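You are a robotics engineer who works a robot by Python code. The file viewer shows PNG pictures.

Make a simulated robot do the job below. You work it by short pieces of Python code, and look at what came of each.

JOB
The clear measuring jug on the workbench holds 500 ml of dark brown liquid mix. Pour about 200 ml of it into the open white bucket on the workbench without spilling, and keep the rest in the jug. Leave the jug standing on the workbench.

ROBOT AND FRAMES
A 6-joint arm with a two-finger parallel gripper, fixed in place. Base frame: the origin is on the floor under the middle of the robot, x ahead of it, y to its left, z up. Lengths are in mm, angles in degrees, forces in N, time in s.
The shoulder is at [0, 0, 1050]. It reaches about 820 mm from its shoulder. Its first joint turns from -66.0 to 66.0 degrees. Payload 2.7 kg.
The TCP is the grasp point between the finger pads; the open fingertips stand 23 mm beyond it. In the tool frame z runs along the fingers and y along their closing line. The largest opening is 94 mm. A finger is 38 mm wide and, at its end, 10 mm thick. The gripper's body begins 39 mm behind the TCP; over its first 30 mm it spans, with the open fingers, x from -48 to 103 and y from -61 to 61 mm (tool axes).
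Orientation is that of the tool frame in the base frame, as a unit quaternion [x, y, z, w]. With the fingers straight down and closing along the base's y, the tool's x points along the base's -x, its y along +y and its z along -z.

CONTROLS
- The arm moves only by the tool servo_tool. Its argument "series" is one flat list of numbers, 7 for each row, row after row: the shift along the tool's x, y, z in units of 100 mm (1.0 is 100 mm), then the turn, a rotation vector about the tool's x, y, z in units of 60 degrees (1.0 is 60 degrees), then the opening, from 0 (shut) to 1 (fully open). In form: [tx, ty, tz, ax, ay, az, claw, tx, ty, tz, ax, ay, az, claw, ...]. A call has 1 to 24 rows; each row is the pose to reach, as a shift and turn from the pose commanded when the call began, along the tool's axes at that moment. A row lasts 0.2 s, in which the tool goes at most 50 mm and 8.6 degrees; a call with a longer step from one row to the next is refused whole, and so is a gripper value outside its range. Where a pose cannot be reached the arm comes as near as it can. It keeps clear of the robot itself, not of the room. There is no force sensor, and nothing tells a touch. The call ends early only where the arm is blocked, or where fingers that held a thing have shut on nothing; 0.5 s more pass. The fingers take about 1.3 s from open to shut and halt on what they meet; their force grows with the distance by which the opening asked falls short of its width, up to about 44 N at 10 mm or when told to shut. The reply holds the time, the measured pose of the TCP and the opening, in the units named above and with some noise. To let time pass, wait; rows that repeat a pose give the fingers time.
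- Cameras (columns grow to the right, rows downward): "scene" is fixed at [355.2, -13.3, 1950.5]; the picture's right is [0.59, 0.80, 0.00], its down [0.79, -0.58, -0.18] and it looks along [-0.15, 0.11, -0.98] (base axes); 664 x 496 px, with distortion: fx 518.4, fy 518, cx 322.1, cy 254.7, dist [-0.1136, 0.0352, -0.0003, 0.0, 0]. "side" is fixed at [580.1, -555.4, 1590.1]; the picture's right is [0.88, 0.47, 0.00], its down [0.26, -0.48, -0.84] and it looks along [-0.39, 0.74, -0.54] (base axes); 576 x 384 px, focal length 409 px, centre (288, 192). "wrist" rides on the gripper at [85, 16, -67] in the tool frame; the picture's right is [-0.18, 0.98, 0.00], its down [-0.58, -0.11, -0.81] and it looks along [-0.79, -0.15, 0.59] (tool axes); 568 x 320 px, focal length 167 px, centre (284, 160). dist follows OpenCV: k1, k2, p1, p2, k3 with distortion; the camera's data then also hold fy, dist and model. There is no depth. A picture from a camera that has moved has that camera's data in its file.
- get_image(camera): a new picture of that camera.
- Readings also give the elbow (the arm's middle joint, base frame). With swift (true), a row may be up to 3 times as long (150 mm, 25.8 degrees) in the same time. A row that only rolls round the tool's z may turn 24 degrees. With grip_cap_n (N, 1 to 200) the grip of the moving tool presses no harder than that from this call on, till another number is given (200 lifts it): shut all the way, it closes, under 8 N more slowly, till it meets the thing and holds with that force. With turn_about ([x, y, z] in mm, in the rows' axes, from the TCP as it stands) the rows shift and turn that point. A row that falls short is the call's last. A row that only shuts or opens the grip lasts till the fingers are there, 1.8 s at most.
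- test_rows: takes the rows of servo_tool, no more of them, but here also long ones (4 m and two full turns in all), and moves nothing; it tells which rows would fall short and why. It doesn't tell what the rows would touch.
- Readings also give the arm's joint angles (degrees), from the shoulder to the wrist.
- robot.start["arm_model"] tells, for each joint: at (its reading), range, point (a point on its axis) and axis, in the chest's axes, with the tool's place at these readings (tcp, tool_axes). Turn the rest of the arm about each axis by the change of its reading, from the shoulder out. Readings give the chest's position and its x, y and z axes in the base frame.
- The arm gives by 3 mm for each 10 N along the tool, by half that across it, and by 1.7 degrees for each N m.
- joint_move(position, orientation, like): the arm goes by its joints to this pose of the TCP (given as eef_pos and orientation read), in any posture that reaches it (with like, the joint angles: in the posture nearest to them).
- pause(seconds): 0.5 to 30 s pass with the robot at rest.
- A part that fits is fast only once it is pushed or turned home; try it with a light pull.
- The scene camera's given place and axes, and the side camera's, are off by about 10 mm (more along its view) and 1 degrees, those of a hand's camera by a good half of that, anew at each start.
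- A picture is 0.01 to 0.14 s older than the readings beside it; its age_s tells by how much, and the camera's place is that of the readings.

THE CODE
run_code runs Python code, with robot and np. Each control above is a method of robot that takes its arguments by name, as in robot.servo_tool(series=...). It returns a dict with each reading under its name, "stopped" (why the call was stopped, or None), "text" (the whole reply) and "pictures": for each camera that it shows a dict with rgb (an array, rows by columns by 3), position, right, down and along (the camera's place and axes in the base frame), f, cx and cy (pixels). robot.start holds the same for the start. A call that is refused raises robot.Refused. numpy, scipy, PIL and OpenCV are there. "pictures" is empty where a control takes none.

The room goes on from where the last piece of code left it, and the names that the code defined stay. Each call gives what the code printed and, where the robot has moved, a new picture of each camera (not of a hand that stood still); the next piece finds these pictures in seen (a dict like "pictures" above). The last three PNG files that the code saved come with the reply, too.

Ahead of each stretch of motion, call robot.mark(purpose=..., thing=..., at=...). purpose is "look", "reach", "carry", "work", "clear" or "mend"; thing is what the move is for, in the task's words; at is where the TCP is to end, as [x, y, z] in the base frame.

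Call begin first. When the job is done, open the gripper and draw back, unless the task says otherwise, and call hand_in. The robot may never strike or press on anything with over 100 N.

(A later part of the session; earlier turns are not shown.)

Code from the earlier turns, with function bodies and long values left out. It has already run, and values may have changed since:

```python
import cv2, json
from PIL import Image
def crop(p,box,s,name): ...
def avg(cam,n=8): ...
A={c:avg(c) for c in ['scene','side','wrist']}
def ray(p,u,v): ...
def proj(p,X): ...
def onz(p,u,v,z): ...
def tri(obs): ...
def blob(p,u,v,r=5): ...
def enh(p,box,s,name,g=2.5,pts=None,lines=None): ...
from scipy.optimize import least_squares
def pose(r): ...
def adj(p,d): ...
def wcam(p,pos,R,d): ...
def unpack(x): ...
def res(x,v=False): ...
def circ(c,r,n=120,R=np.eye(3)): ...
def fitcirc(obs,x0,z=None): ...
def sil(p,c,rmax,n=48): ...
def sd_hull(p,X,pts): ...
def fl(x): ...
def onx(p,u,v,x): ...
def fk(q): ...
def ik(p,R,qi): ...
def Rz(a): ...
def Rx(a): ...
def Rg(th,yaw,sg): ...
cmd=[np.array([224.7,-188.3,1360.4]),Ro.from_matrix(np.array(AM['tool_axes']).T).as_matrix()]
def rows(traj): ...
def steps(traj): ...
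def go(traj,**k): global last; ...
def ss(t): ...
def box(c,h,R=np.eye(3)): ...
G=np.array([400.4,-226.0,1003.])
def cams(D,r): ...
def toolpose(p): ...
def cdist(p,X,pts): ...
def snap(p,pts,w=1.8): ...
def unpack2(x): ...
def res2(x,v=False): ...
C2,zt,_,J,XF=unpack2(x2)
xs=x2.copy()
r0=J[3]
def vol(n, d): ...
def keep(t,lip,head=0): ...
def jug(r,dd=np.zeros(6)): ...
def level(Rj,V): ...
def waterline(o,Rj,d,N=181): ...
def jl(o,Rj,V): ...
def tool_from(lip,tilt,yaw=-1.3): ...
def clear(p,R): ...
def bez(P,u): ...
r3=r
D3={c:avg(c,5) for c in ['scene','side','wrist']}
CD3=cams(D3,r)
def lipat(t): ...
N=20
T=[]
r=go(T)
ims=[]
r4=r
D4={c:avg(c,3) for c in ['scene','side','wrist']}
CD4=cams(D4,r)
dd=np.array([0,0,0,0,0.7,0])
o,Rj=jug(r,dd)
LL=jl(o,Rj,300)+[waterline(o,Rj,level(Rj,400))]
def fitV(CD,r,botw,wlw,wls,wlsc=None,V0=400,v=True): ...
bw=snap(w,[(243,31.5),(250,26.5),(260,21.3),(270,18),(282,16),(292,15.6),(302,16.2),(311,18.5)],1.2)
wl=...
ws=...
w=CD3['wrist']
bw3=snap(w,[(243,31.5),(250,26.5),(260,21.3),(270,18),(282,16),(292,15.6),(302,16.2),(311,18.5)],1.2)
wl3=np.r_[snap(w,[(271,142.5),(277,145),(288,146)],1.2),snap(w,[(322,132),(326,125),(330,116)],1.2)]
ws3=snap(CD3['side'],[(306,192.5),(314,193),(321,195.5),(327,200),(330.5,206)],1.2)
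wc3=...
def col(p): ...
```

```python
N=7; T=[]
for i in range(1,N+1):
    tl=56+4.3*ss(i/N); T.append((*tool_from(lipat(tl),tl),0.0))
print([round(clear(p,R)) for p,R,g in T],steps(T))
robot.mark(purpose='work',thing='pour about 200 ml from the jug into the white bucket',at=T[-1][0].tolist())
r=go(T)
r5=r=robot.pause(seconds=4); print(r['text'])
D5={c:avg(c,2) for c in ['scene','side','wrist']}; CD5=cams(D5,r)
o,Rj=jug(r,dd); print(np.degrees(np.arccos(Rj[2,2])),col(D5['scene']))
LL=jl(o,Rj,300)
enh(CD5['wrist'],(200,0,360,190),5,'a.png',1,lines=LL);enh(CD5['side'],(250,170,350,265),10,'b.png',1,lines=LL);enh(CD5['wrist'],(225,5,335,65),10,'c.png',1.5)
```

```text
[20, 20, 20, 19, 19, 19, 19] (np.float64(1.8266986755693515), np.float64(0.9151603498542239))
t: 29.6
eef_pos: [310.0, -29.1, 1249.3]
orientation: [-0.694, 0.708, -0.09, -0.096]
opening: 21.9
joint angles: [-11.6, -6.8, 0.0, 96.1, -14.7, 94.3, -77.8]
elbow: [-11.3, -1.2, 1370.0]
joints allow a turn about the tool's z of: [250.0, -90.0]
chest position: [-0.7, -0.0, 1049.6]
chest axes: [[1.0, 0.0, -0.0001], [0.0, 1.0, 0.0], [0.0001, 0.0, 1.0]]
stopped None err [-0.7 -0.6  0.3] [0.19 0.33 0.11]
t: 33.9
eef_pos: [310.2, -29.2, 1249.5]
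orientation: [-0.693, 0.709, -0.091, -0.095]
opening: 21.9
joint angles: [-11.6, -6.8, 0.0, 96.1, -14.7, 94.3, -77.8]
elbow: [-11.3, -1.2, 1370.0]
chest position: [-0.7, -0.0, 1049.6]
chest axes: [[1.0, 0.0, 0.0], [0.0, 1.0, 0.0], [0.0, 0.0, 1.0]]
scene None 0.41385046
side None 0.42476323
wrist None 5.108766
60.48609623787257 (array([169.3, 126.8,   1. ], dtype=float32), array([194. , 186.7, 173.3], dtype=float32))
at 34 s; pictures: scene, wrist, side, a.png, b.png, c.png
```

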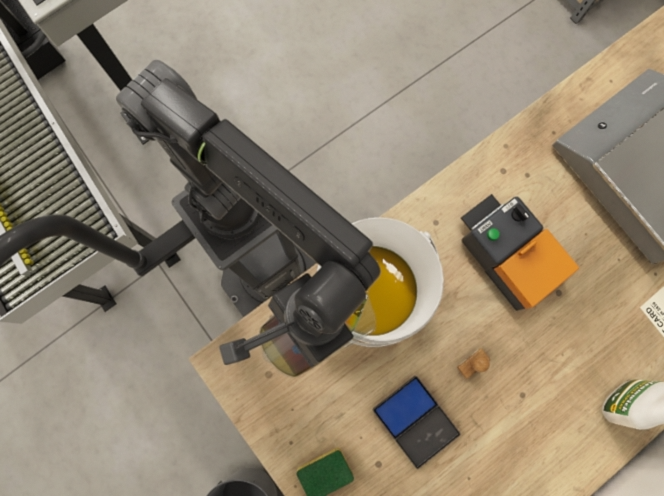

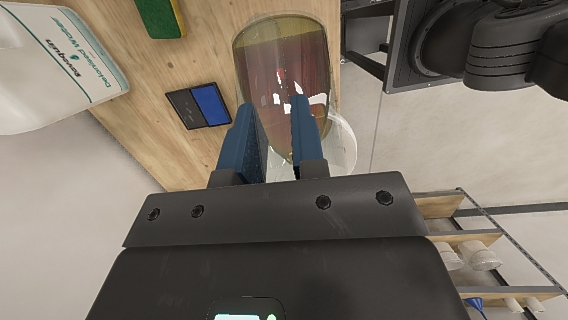

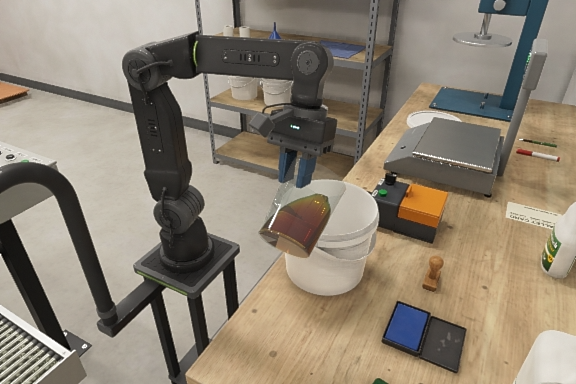

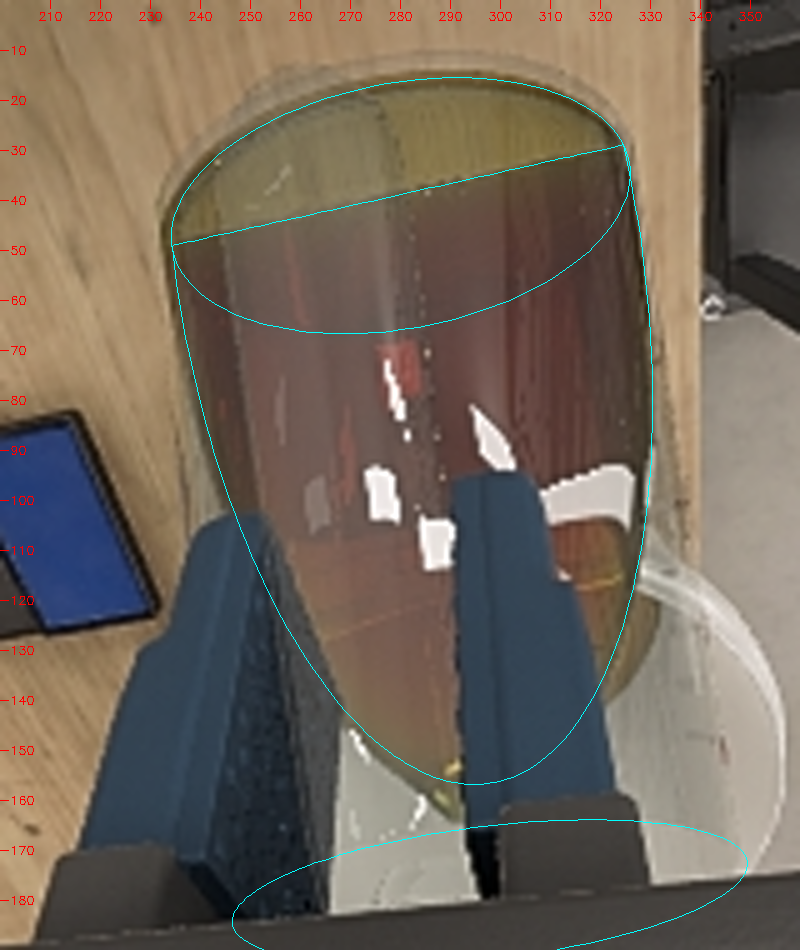

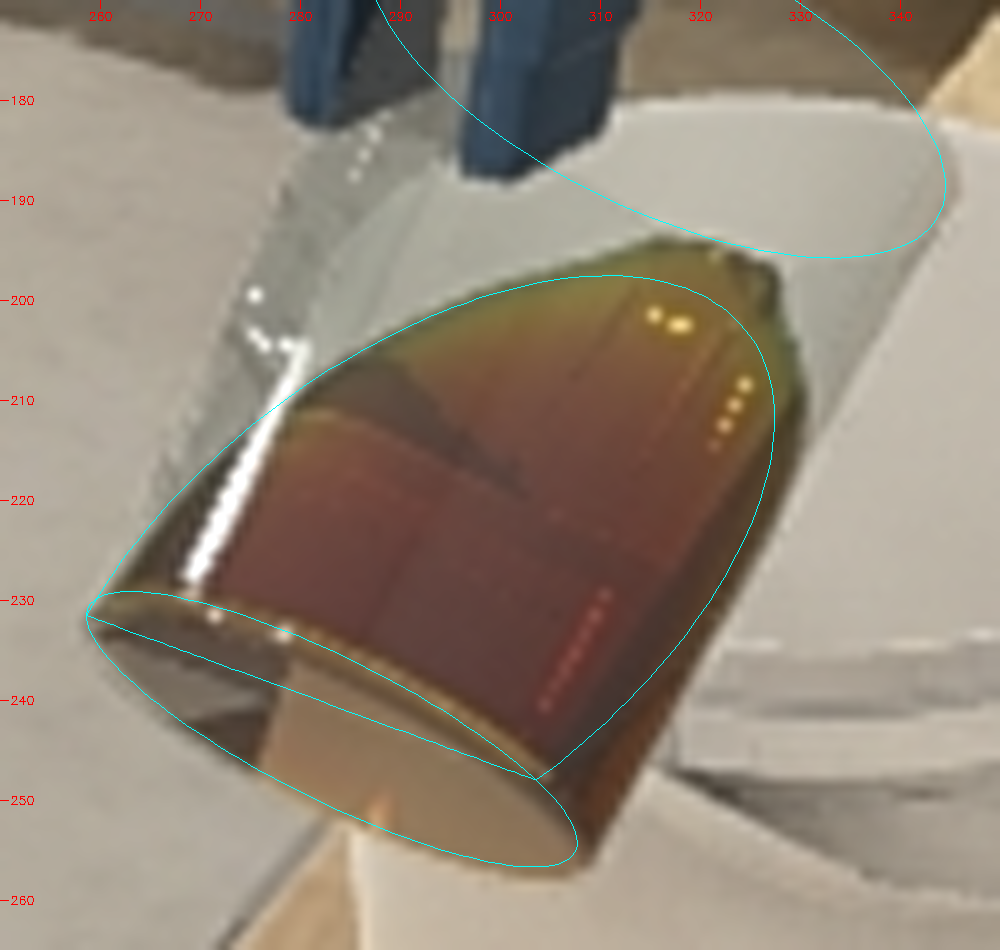

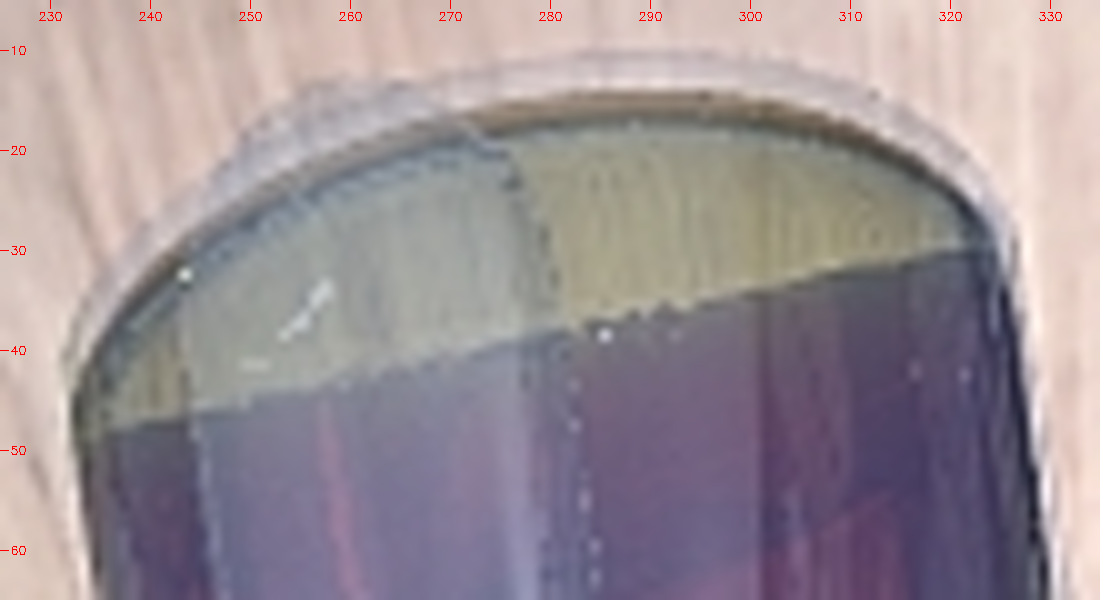

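```python
D5={c:avg(c,4) for c in ['scene','side','wrist']}; CD5=cams(D5,r5); print(col(D5['scene']))
w=CD5['wrist']
bw=snap(w,[(243,31.5),(250,26.5),(260,21.3),(270,18),(282,16),(292,15.6),(302,16.2),(311,18.5)],1.2)
bw=np.array([(243,31.5),(250,26),(260,21),(270,17.8),(282,15.8),(292,15.4),(302,16.2),(311,18.6)])
wl=np.r_[snap(w,[(238,47.7),(248,45.5),(262,42.6),(272,40.3),(290,36.3),(297,34.8),(305,33.2),(314,31.4)],1.2),snap(w,[(239,78),(241.5,88),(244,97)],1.2),snap(w,[(273,149),(276,152)],1.2)]
ws=np.r_[snap(CD5['side'],[(262,227),(267,221),(272,215),(284,207),(291,203),(299,199.5)],1.2),snap(CD5['side'],[(330,209),(330.3,212)],1.2)]
x5=fitV(CD5,r5,bw,wl,ws,None,305)
print(x5[0], np.degrees(np.arccos(jug(r4)[1][2,2])), np.degrees(np.arccos(jug(r5)[1][2,2])), [np.degrees(np.arccos(jug(fk(np.array(q['joint angles'])))[1][2,2])) for q in (r3,r4,r5)])
```

```text
scene None 0.621467
side None 0.6359539
wrist None 3.0748212
(array([169.3, 126.7,   1. ], dtype=float32), array([193.9, 186.6, 173.3], dtype=float32))
[314.34  -0.05  -0.6   -1.56   1.    -0.29  -1.76   0.16   0.     0.  ] 3.5
[-2.3 -0.5  0.4  0.7  0.4  0.3  0.6  0.2]
[ 0.5 -0.6 -0.4 -0.   0.1 -0.5 -0.5 -1.5  1.1  1.3  1.5 -0.6  1. ]
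[ 0.3  0.3  0.6  0.1 -0.3 -0.4  0.9  0.9]
314.3414494528048 55.710853706250646 59.786098688510535 [np.float64(42.482543823811575), np.float64(55.68090916026622), np.float64(59.78991883319158)]
at 34 s; pictures: none, as the robot has not moved
```

```python
T=[(*tool_from(lipat(tl),tl),0.0) for tl in (60.6,60.9)]
robot.mark(purpose='work',thing='pour about 200 ml from the jug into the white bucket',at=T[-1][0].tolist())
r=go(T)
r6=r=robot.pause(seconds=3)
print(np.degrees(np.arccos(jug(fk(np.array(r['joint angles'])))[1][2,2])))
D6={c:avg(c,3) for c in ['wrist','side','scene']}; CD6=cams(D6,r)
o,Rj=jug(r,dd); print(col(D6['scene']))
LL=jl(o,Rj,300)
enh(CD6['wrist'],(200,0,360,190),5,'a.png',1,lines=LL);enh(CD6['side'],(250,170,350,265),10,'b.png',1,lines=LL)
w=CD6['wrist']
wl6=np.r_[snap(w,wl[:8]+[0,1],1.4),snap(w,wl[8:11],1.2),snap(w,wl[11:],1.2)]
ws6=np.r_[snap(CD6['side'],ws[:6],1.2),snap(CD6['side'],ws[6:],1.2)]
x6=fitV(CD6,r6,bw,wl6,ws6,None,300)
```

```text
t: 34.7
eef_pos: [311.8, -28.0, 1250.1]
orientation: [-0.691, 0.709, -0.097, -0.1]
opening: 21.9
joint angles: [-12.2, -6.9, 0.0, 96.5, -15.5, 94.2, -77.0]
elbow: [-11.3, -1.2, 1370.0]
joints allow a turn about the tool's z of: [250.0, -90.0]
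chest position: [-0.7, -0.0, 1049.6]
chest axes: [[1.0, 0.0, 0.0], [0.0, 1.0, 0.0], [0.0, 0.0, 1.0]]
stopped None err [ 1.1 -0.7  1. ] [-0.12  0.04 -0.18]
60.594461994926384
wrist None 4.7634454
side None 0.5690567
scene None 0.5547762
(array([167.4, 119.7,   0.7], dtype=float32), array([193.8, 186.5, 173.3], dtype=float32))
[290.37  -0.    -0.56  -1.47   0.96  -0.5   -0.86   0.08   0.     0.  ] 3.2
[-2.1 -0.4  0.5  0.7  0.5  0.3  0.6  0.2]
[-0.7  1.2 -0.6 -0.2 -0.2 -0.9 -0.3 -1.1  0.7  2.   1.1 -0.1  0.5]
[ 0.4 -0.3  1.4 -0.1 -0.2 -0.3  0.5  0.6]
at 39 s; pictures: scene, wrist, side, a.png, b.png
```

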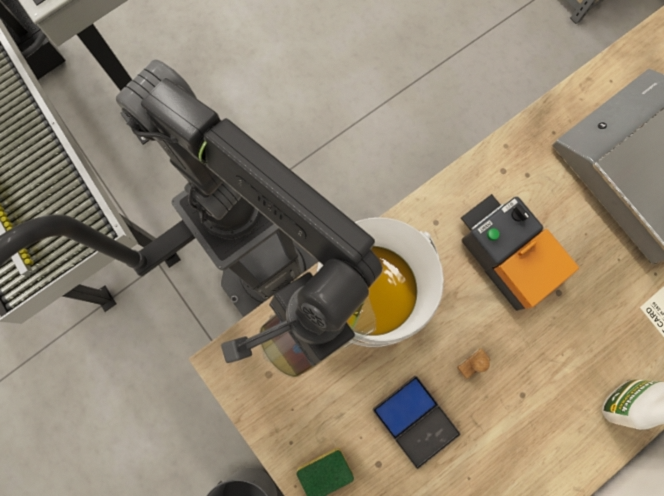

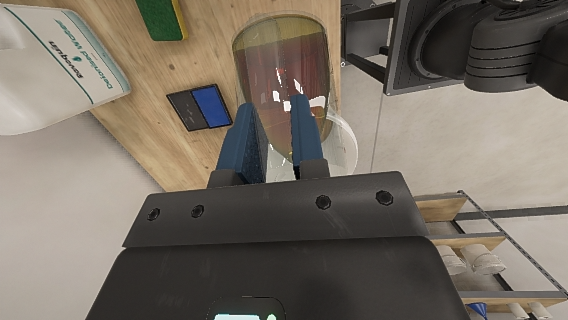

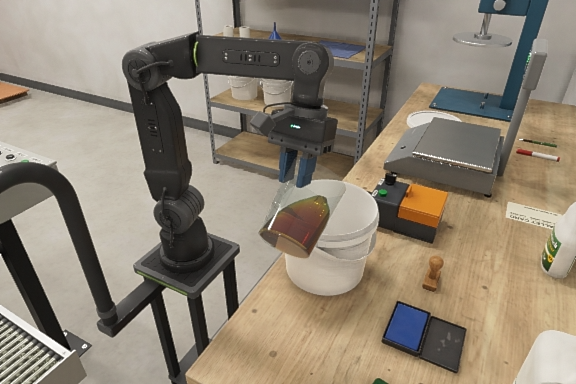

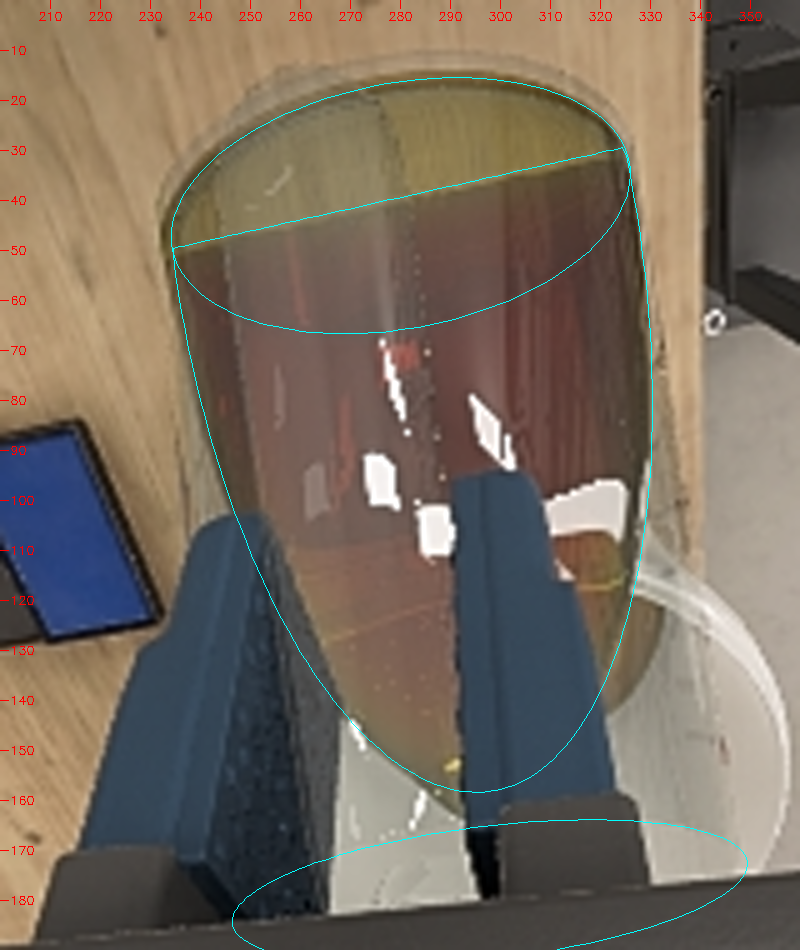

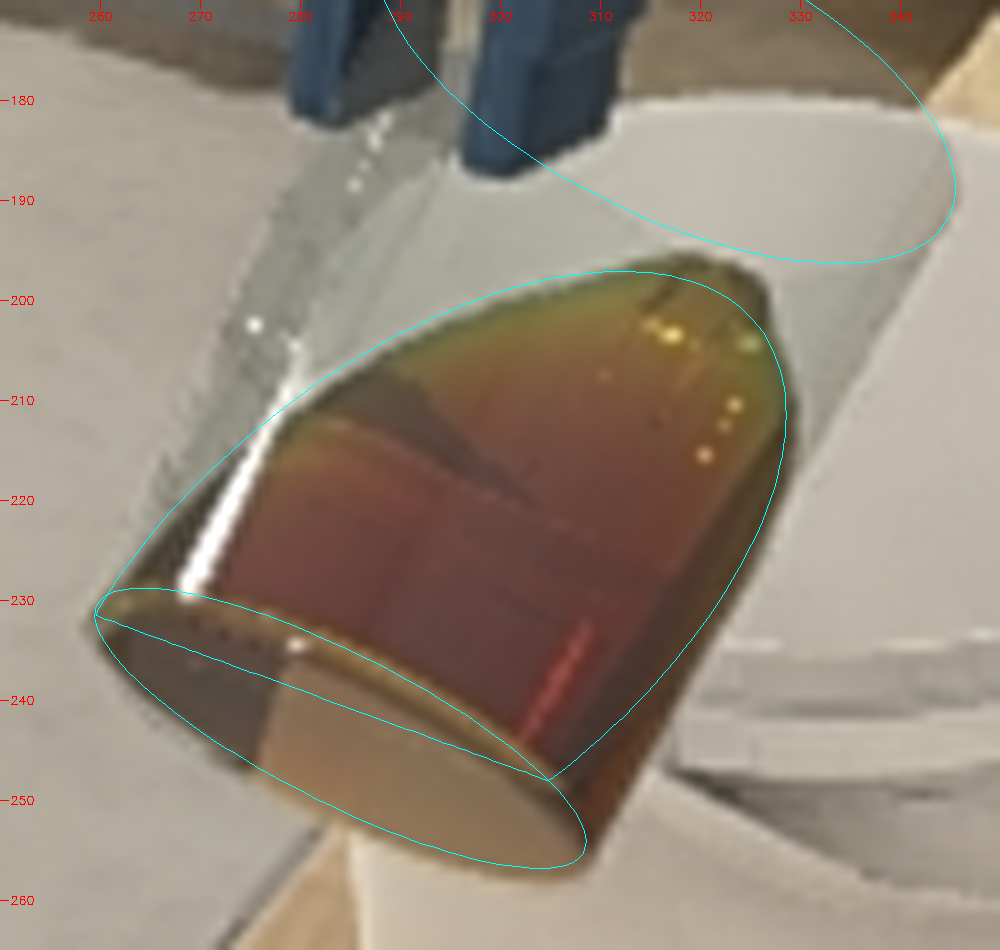

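```python
N=8; T=[]
for i in range(1,N+1):
    tl=60.9+(43-60.9)*ss(i/N); T.append((*tool_from(lipat(tl),tl),0.0))
assert min(clear(p,R) for p,R,g in T)>15
robot.mark(purpose='work',thing='tip the jug back to end the pour',at=T[-1][0].tolist())
r=go(T)
N=22; T=[]; hov=G+[0,0,20]; a=cmd[0].copy(); q=np.array(r['joint angles']); qm=0
for i in range(1,N+1):
    u=1-ss(i/N); p=bez([hov,hov+[0,0,190],a+[10,-90,-8],a],u); tl=-0.8+43.8*np.clip((u-.25)/.75,0,1)**1.7; T.append((p,Rg(45+tl,-1.3,-1),0.0))
cl=[round(clear(p,R)) for p,R,g in T]; t=robot.test_rows(series=rows(T))['text']; print(cl,steps(T),t)
assert min(cl)>15 and 'every row' in t
robot.mark(purpose='carry',thing='clear measuring jug',at=G.tolist())
r7=r=go(T)
D7={c:avg(c,4) for c in ['side','scene','wrist']}; CD7=cams(D7,r)
o,Rj=jug(r,dd); print(o,Rj[:,2])
LL=jl(o,Rj,300)
enh(CD7['wrist'],(200,0,360,130),6,'a.png',1,lines=LL);enh(CD7['wrist'],(200,0,360,130),6,'b.png',1.3)
```

```text
t: 40.8
eef_pos: [310.2, -58.6, 1243.7]
orientation: [-0.699, 0.715, 0.014, 0.01]
opening: 21.9
joint angles: [2.9, -5.8, 0.0, 92.6, 1.9, 93.4, -91.5]
elbow: [-3.4, 0.4, 1371.5]
joints allow a turn about the tool's z of: [260.0, -80.0]
chest position: [-0.7, -0.0, 1049.6]
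chest axes: [[1.0, 0.0, 0.0], [0.0, 1.0, 0.0], [0.0, 0.0, 1.0]]
stopped None err [ 0.2 -0.1  0.1] [-0.05  0.35  0.01]
[18, 20, 22, 25, 29, 33, 38, 44, 50, 57, 64, 72, 79, 87, 94, 99, 102, 102, 100, 100, 100, 100] (np.float64(22.549101184538006), np.float64(4.468856189003754)) every row is in reach
t: 46.1
eef_pos: [400.7, -226.3, 1022.7]
orientation: [-0.644, 0.659, 0.273, 0.277]
opening: 21.9
joint angles: [37.0, 41.8, 0.0, 71.5, 35.7, 96.3, -131.3]
elbow: [190.0, -140.8, 1268.6]
joints allow a turn about the tool's z of: [300.0, -40.0]
chest position: [-0.7, -0.0, 1049.6]
chest axes: [[1.0, 0.0, -0.0001], [0.0, 1.0, 0.0], [0.0001, 0.0, 1.0]]
stopped None err [ 0.3 -0.3 -0.3] [-0.03  0.17  0.05]
side None 0.667479
scene None 0.6226147
wrist None 4.9089622
[ 401.18050038 -132.56829727  924.12891966] [ 0.00181703 -0.0069792   0.99997399]
at 47 s; pictures: scene, wrist, side, a.png, b.png
```

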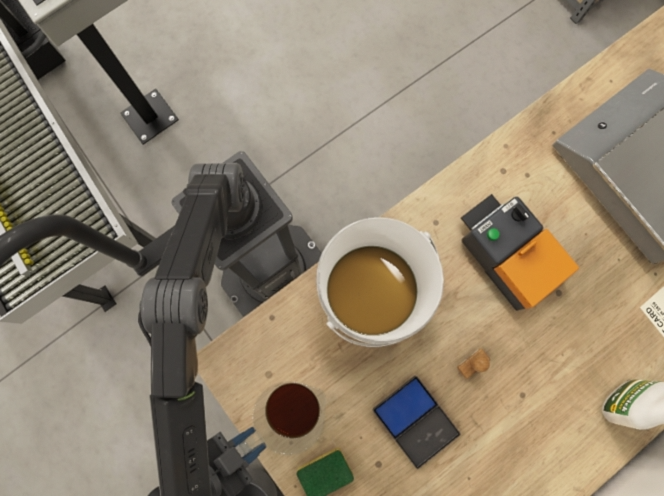

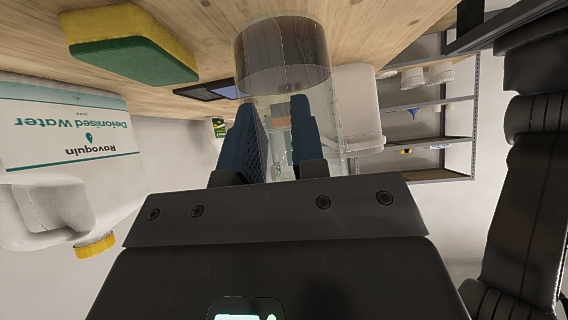

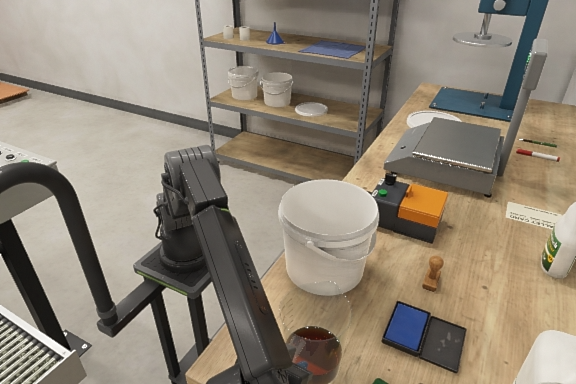

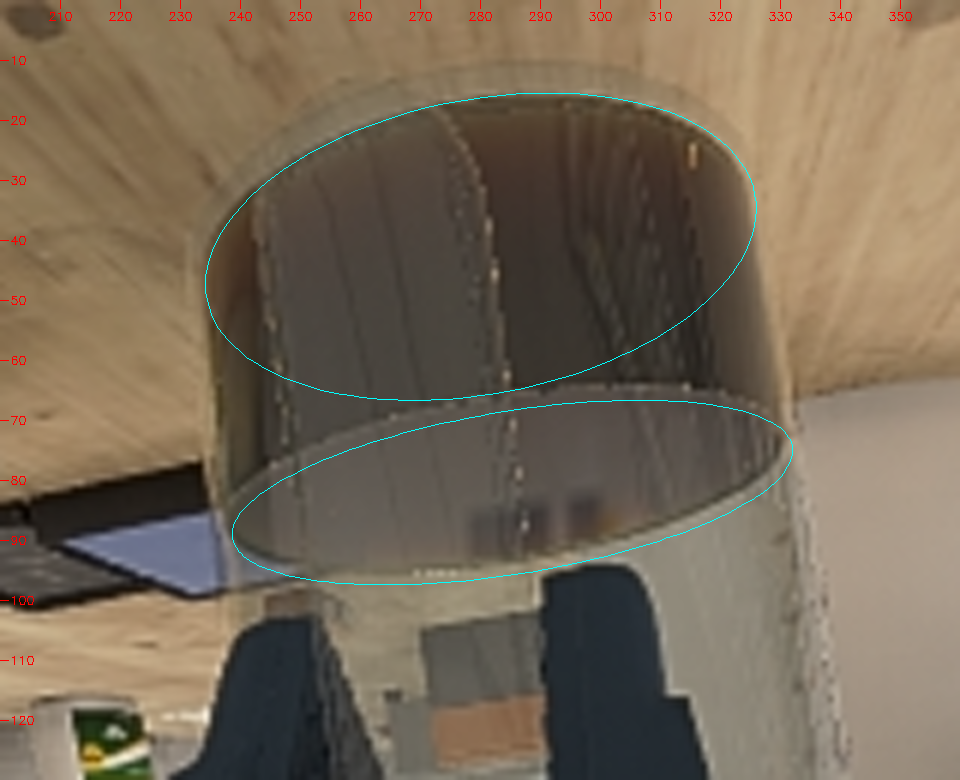

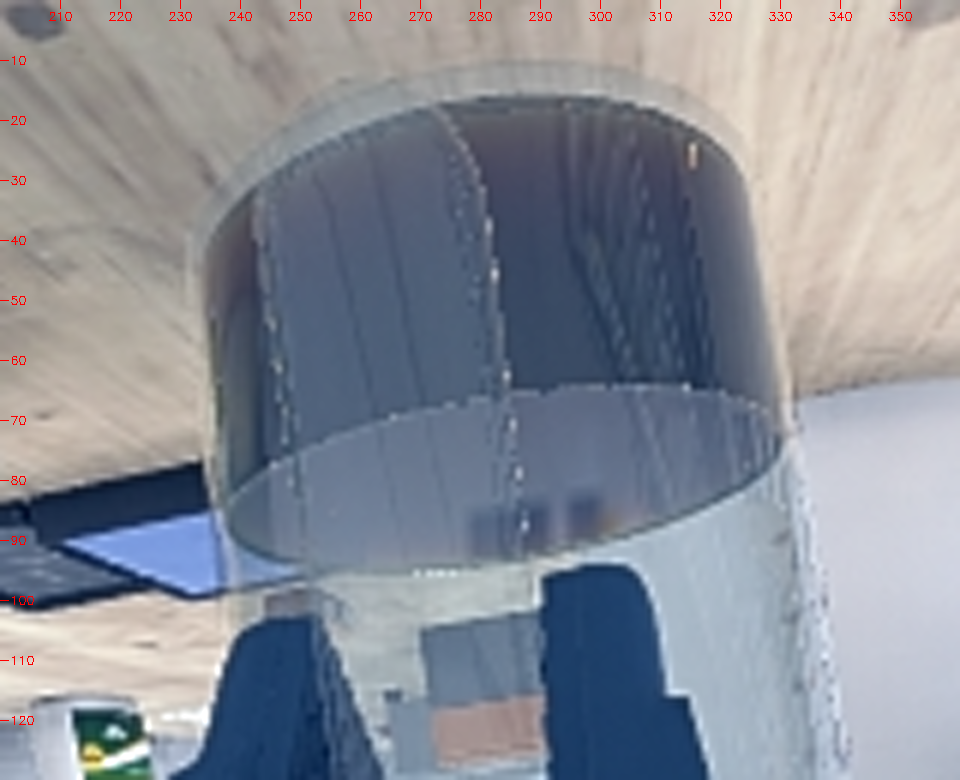

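```python
N=5; a=cmd[0].copy(); Rd=Rg(44.4,-1.3,-1); b=G+[0,0,-1.0]
robot.mark(purpose='carry',thing='clear measuring jug',at=b.tolist())
r8=r=go([(a+(b-a)*ss(i/N),Rd,0.0) for i in range(1,N+1)])
W8=avg('wrist',4)
e=b-110*Rd[:,2]+[0,0,25]
robot.mark(purpose='clear',thing='clear measuring jug',at=e.tolist())
N=8
T=[(b,Rd,0.6)]+[(bez([b,b-80*Rd[:,2],e],ss(i/N)),Rd,0.6+0.4*ss(i/N)) for i in range(1,N+1)]
t=robot.test_rows(series=rows(T))['text']; print(t); assert 'every row' in t
r9=r=go(T)
D9={c:avg(c,4) for c in ['side','scene','wrist']}; CD9=cams(D9,r)
o,Rj=J[:3],np.eye(3); LL=jl(o,Rj,290)
enh(wcam(W8,*pose(r8),xs[12:18]),(200,0,360,130),6,'a.png',1,lines=LL);enh(CD9['side'],(250,274,380,384),7,'b.png',1,lines=LL)
df=np.abs(D9['scene']['avg']-A['scene']['avg']); Image.fromarray(np.clip(df*5,0,255).astype(np.uint8)).resize((1328,992)).save('c.png')
```

```text
t: 47.9
eef_pos: [399.7, -226.6, 1003.5]
orientation: [-0.643, 0.659, 0.273, 0.278]
opening: 21.9
joint angles: [37.0, 43.4, 0.0, 72.6, 35.6, 94.1, -133.0]
elbow: [193.8, -145.4, 1261.7]
joints allow a turn about the tool's z of: [300.0, -40.0]
chest position: [-0.7, -0.0, 1049.6]
chest axes: [[1.0, 0.0, 0.0], [0.0, 1.0, 0.0], [0.0, 0.0, 1.0]]
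stopped None err [-0.7 -0.6  1.5] [ 0.28  0.13 -0.05]
wrist None 5.824047
would fall short: row 9 (row 9: joint 5 at its end (1 is at the shoulder); short by 6.0 mm and 0.0 degrees; another posture of the arm reaches the last pose)
Traceback (most recent call last):
  File "code26", line 10, in <module>
    t=robot.test_rows(series=rows(T))['text']; print(t); assert 'every row' in t
                                                                ^^^^^^^^^^^^^^^^
AssertionError
at 49 s; pictures: scene, wrist, side
```

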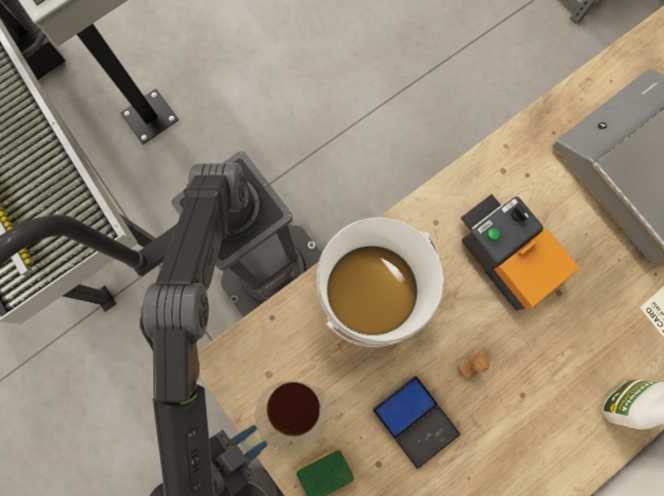

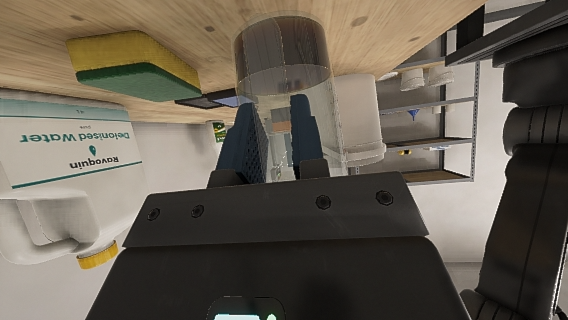

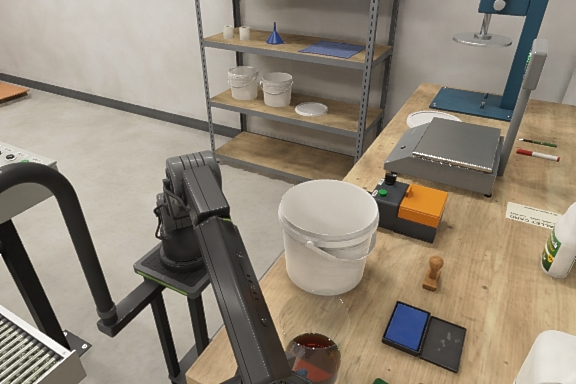

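```python
e=b-125*Rd[:,2]+[0,0,20]
robot.mark(purpose='clear',thing='clear measuring jug',at=e.tolist())
N=8
T=[(b,Rd,0.6)]+[(bez([b,b-80*Rd[:,2],e],ss(i/N)),Rg(44.4+12*ss(i/N)**2,-1.3,-1),0.6+0.4*ss(i/N)) for i in range(1,N+1)]
t=robot.test_rows(series=rows(T))['text']; print(t); assert 'every row' in t
r9=r=go(T)
D9={c:avg(c,4) for c in ['side','scene','wrist']}; CD9=cams(D9,r)
o,Rj=J[:3],np.eye(3); LL=jl(o,Rj,290)
w8=wcam(W8,*pose(r8),xs[12:18])
bw8=snap(w8,[(243,31.5),(250,26.5),(260,21.3),(270,18),(282,16),(292,15.6),(302,16.2),(311,18.5)],1.2)
wl8=snap(w8,[(243,78),(255,72.3),(270,68),(290,65),(305,64),(320,65.5),(329,73),(320,82),(305,89.3),(285,94.3),(262,95.7),(246,93.3)],1.5)
x8=fitV({'wrist':w8},r8,bw8,wl8,None,None,290)
enh(w8,(200,0,360,130),6,'a.png',1,lines=LL);enh(CD9['side'],(250,274,380,384),7,'b.png',1,lines=LL)
df=np.abs(D9['scene']['avg']-A['scene']['avg']); Image.fromarray(np.clip(df*5,0,255).astype(np.uint8)).resize((1328,992)).save('c.png')
```

```text
every row is in reach
t: 51.4
eef_pos: [397.3, -316.1, 1108.2]
orientation: [-0.669, 0.685, 0.203, 0.206]
opening: 92.1
joint angles: [41.7, 45.8, 0.0, 45.4, 26.6, 110.1, -125.9]
elbow: [185.5, -166.8, 1250.1]
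joints allow a turn about the tool's z of: [290.0, -40.0]
chest position: [-0.7, -0.0, 1049.6]
chest axes: [[1.0, 0.0, 0.0], [0.0, 1.0, 0.0], [0.0, 0.0, 1.0]]
stopped None err [-1.1 -0.8 -1.3] [ 0.02  0.14 -0.01]
side None 0.63641244
scene None 0.6215161
wrist None 6.4235134
[280.6   -0.04  -1.04  -0.01   0.75  -0.03   0.     0.     0.     0.  ] 1.9
[ 1.2  0.3 -0.3  0.  -0.1 -1.  -0.   0.1]
[-0.   0.2  0.4 -0.6  0.2 -0.4 -0.4  0.3  0.5 -0.4  0.6 -3.2]
at 51 s; pictures: scene, wrist, side, a.png, b.png, c.png
```

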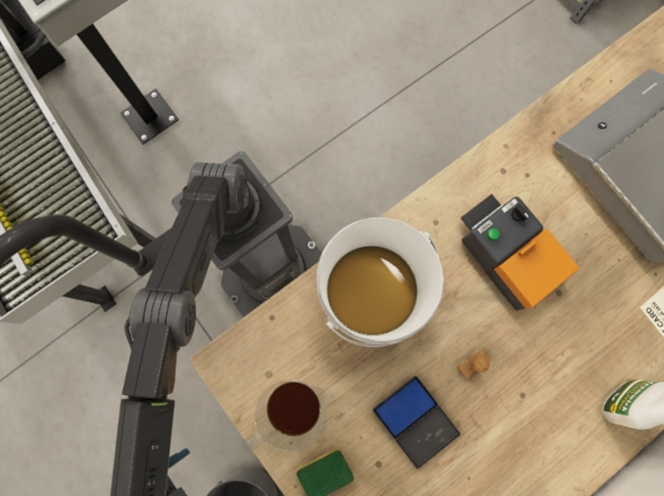

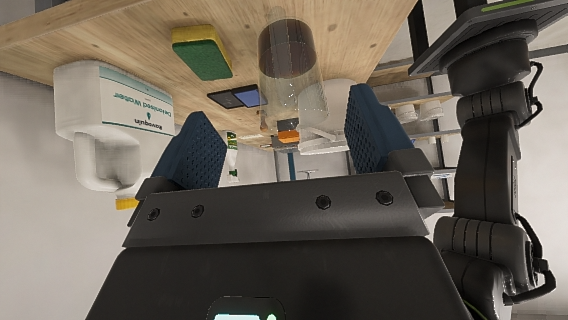

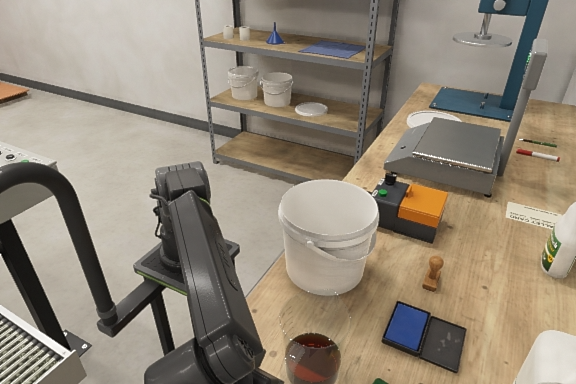

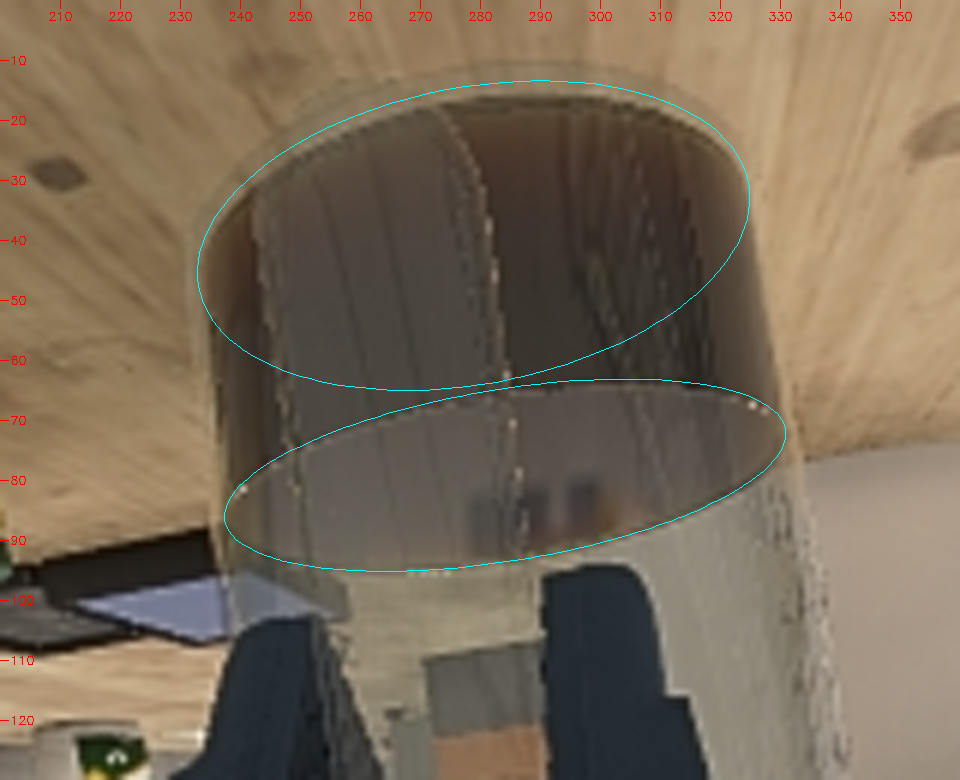

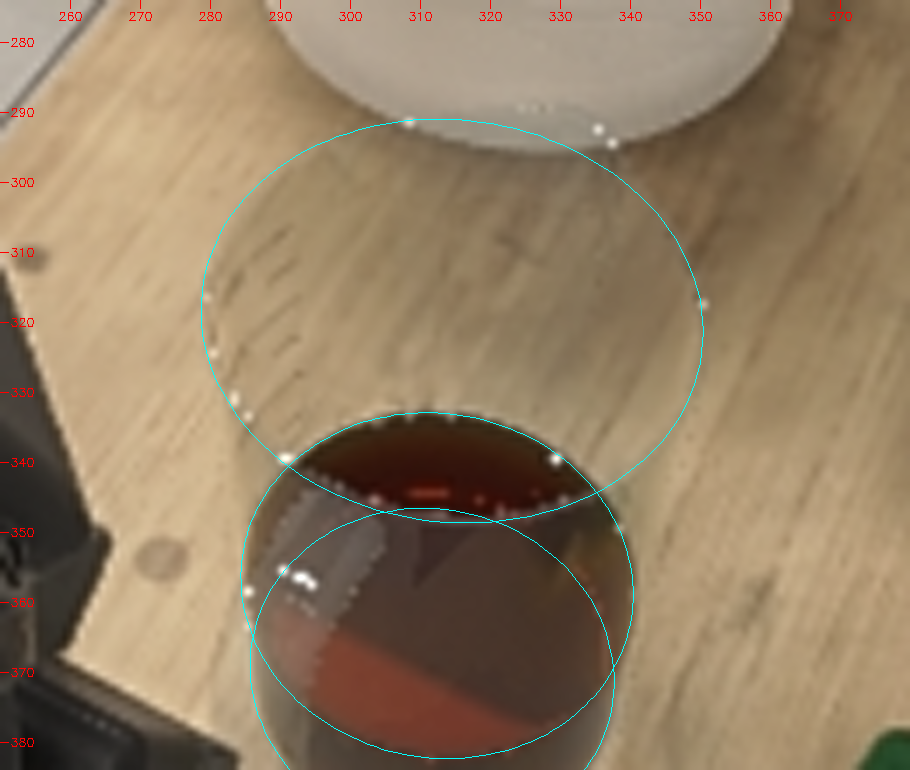

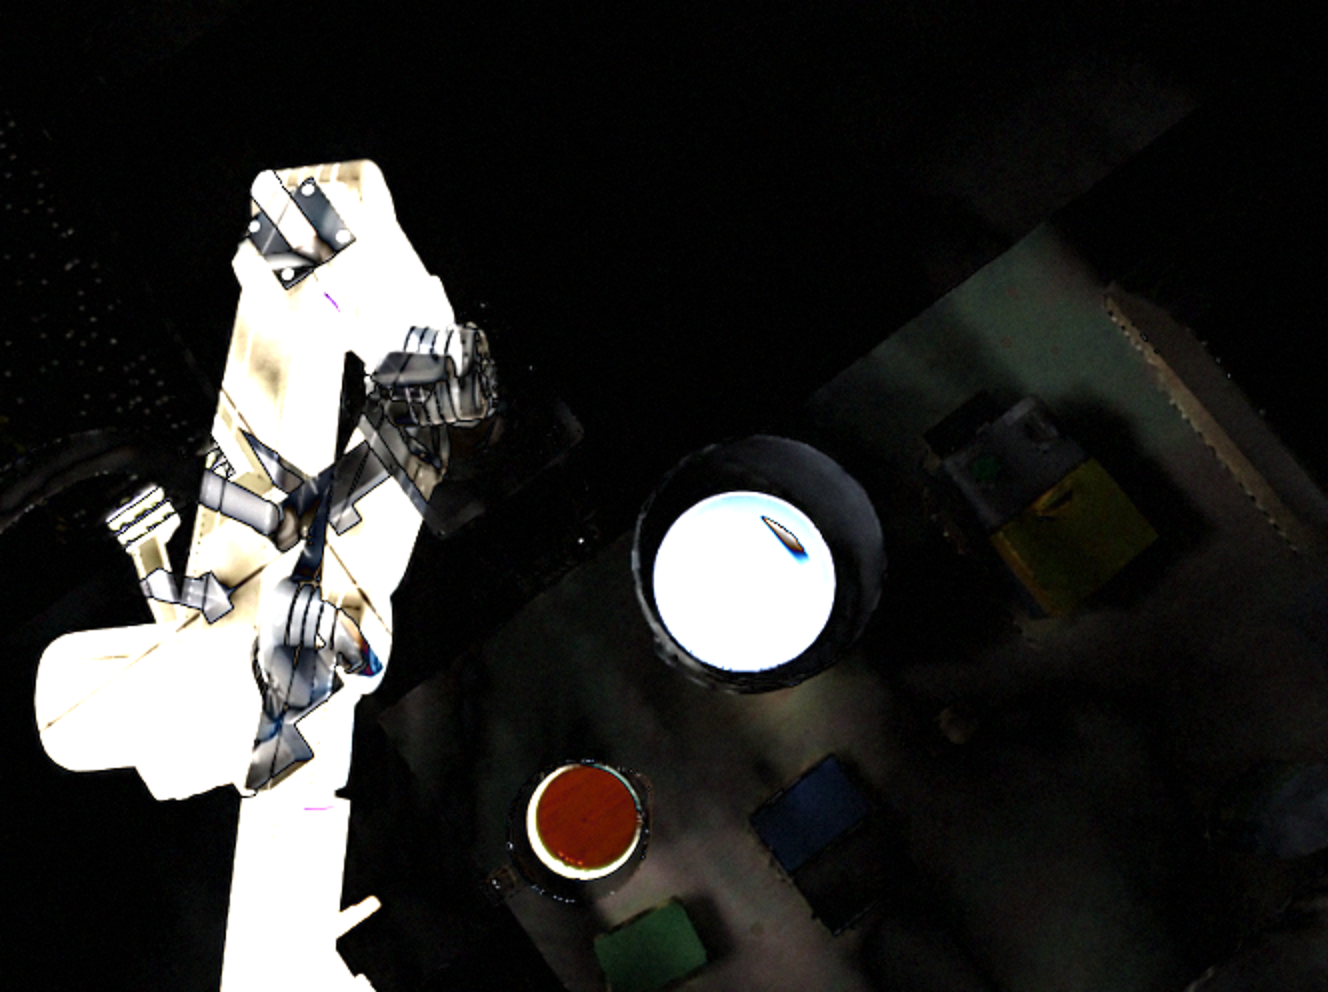

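Request:
hand_in()

```text
Handed in.
```

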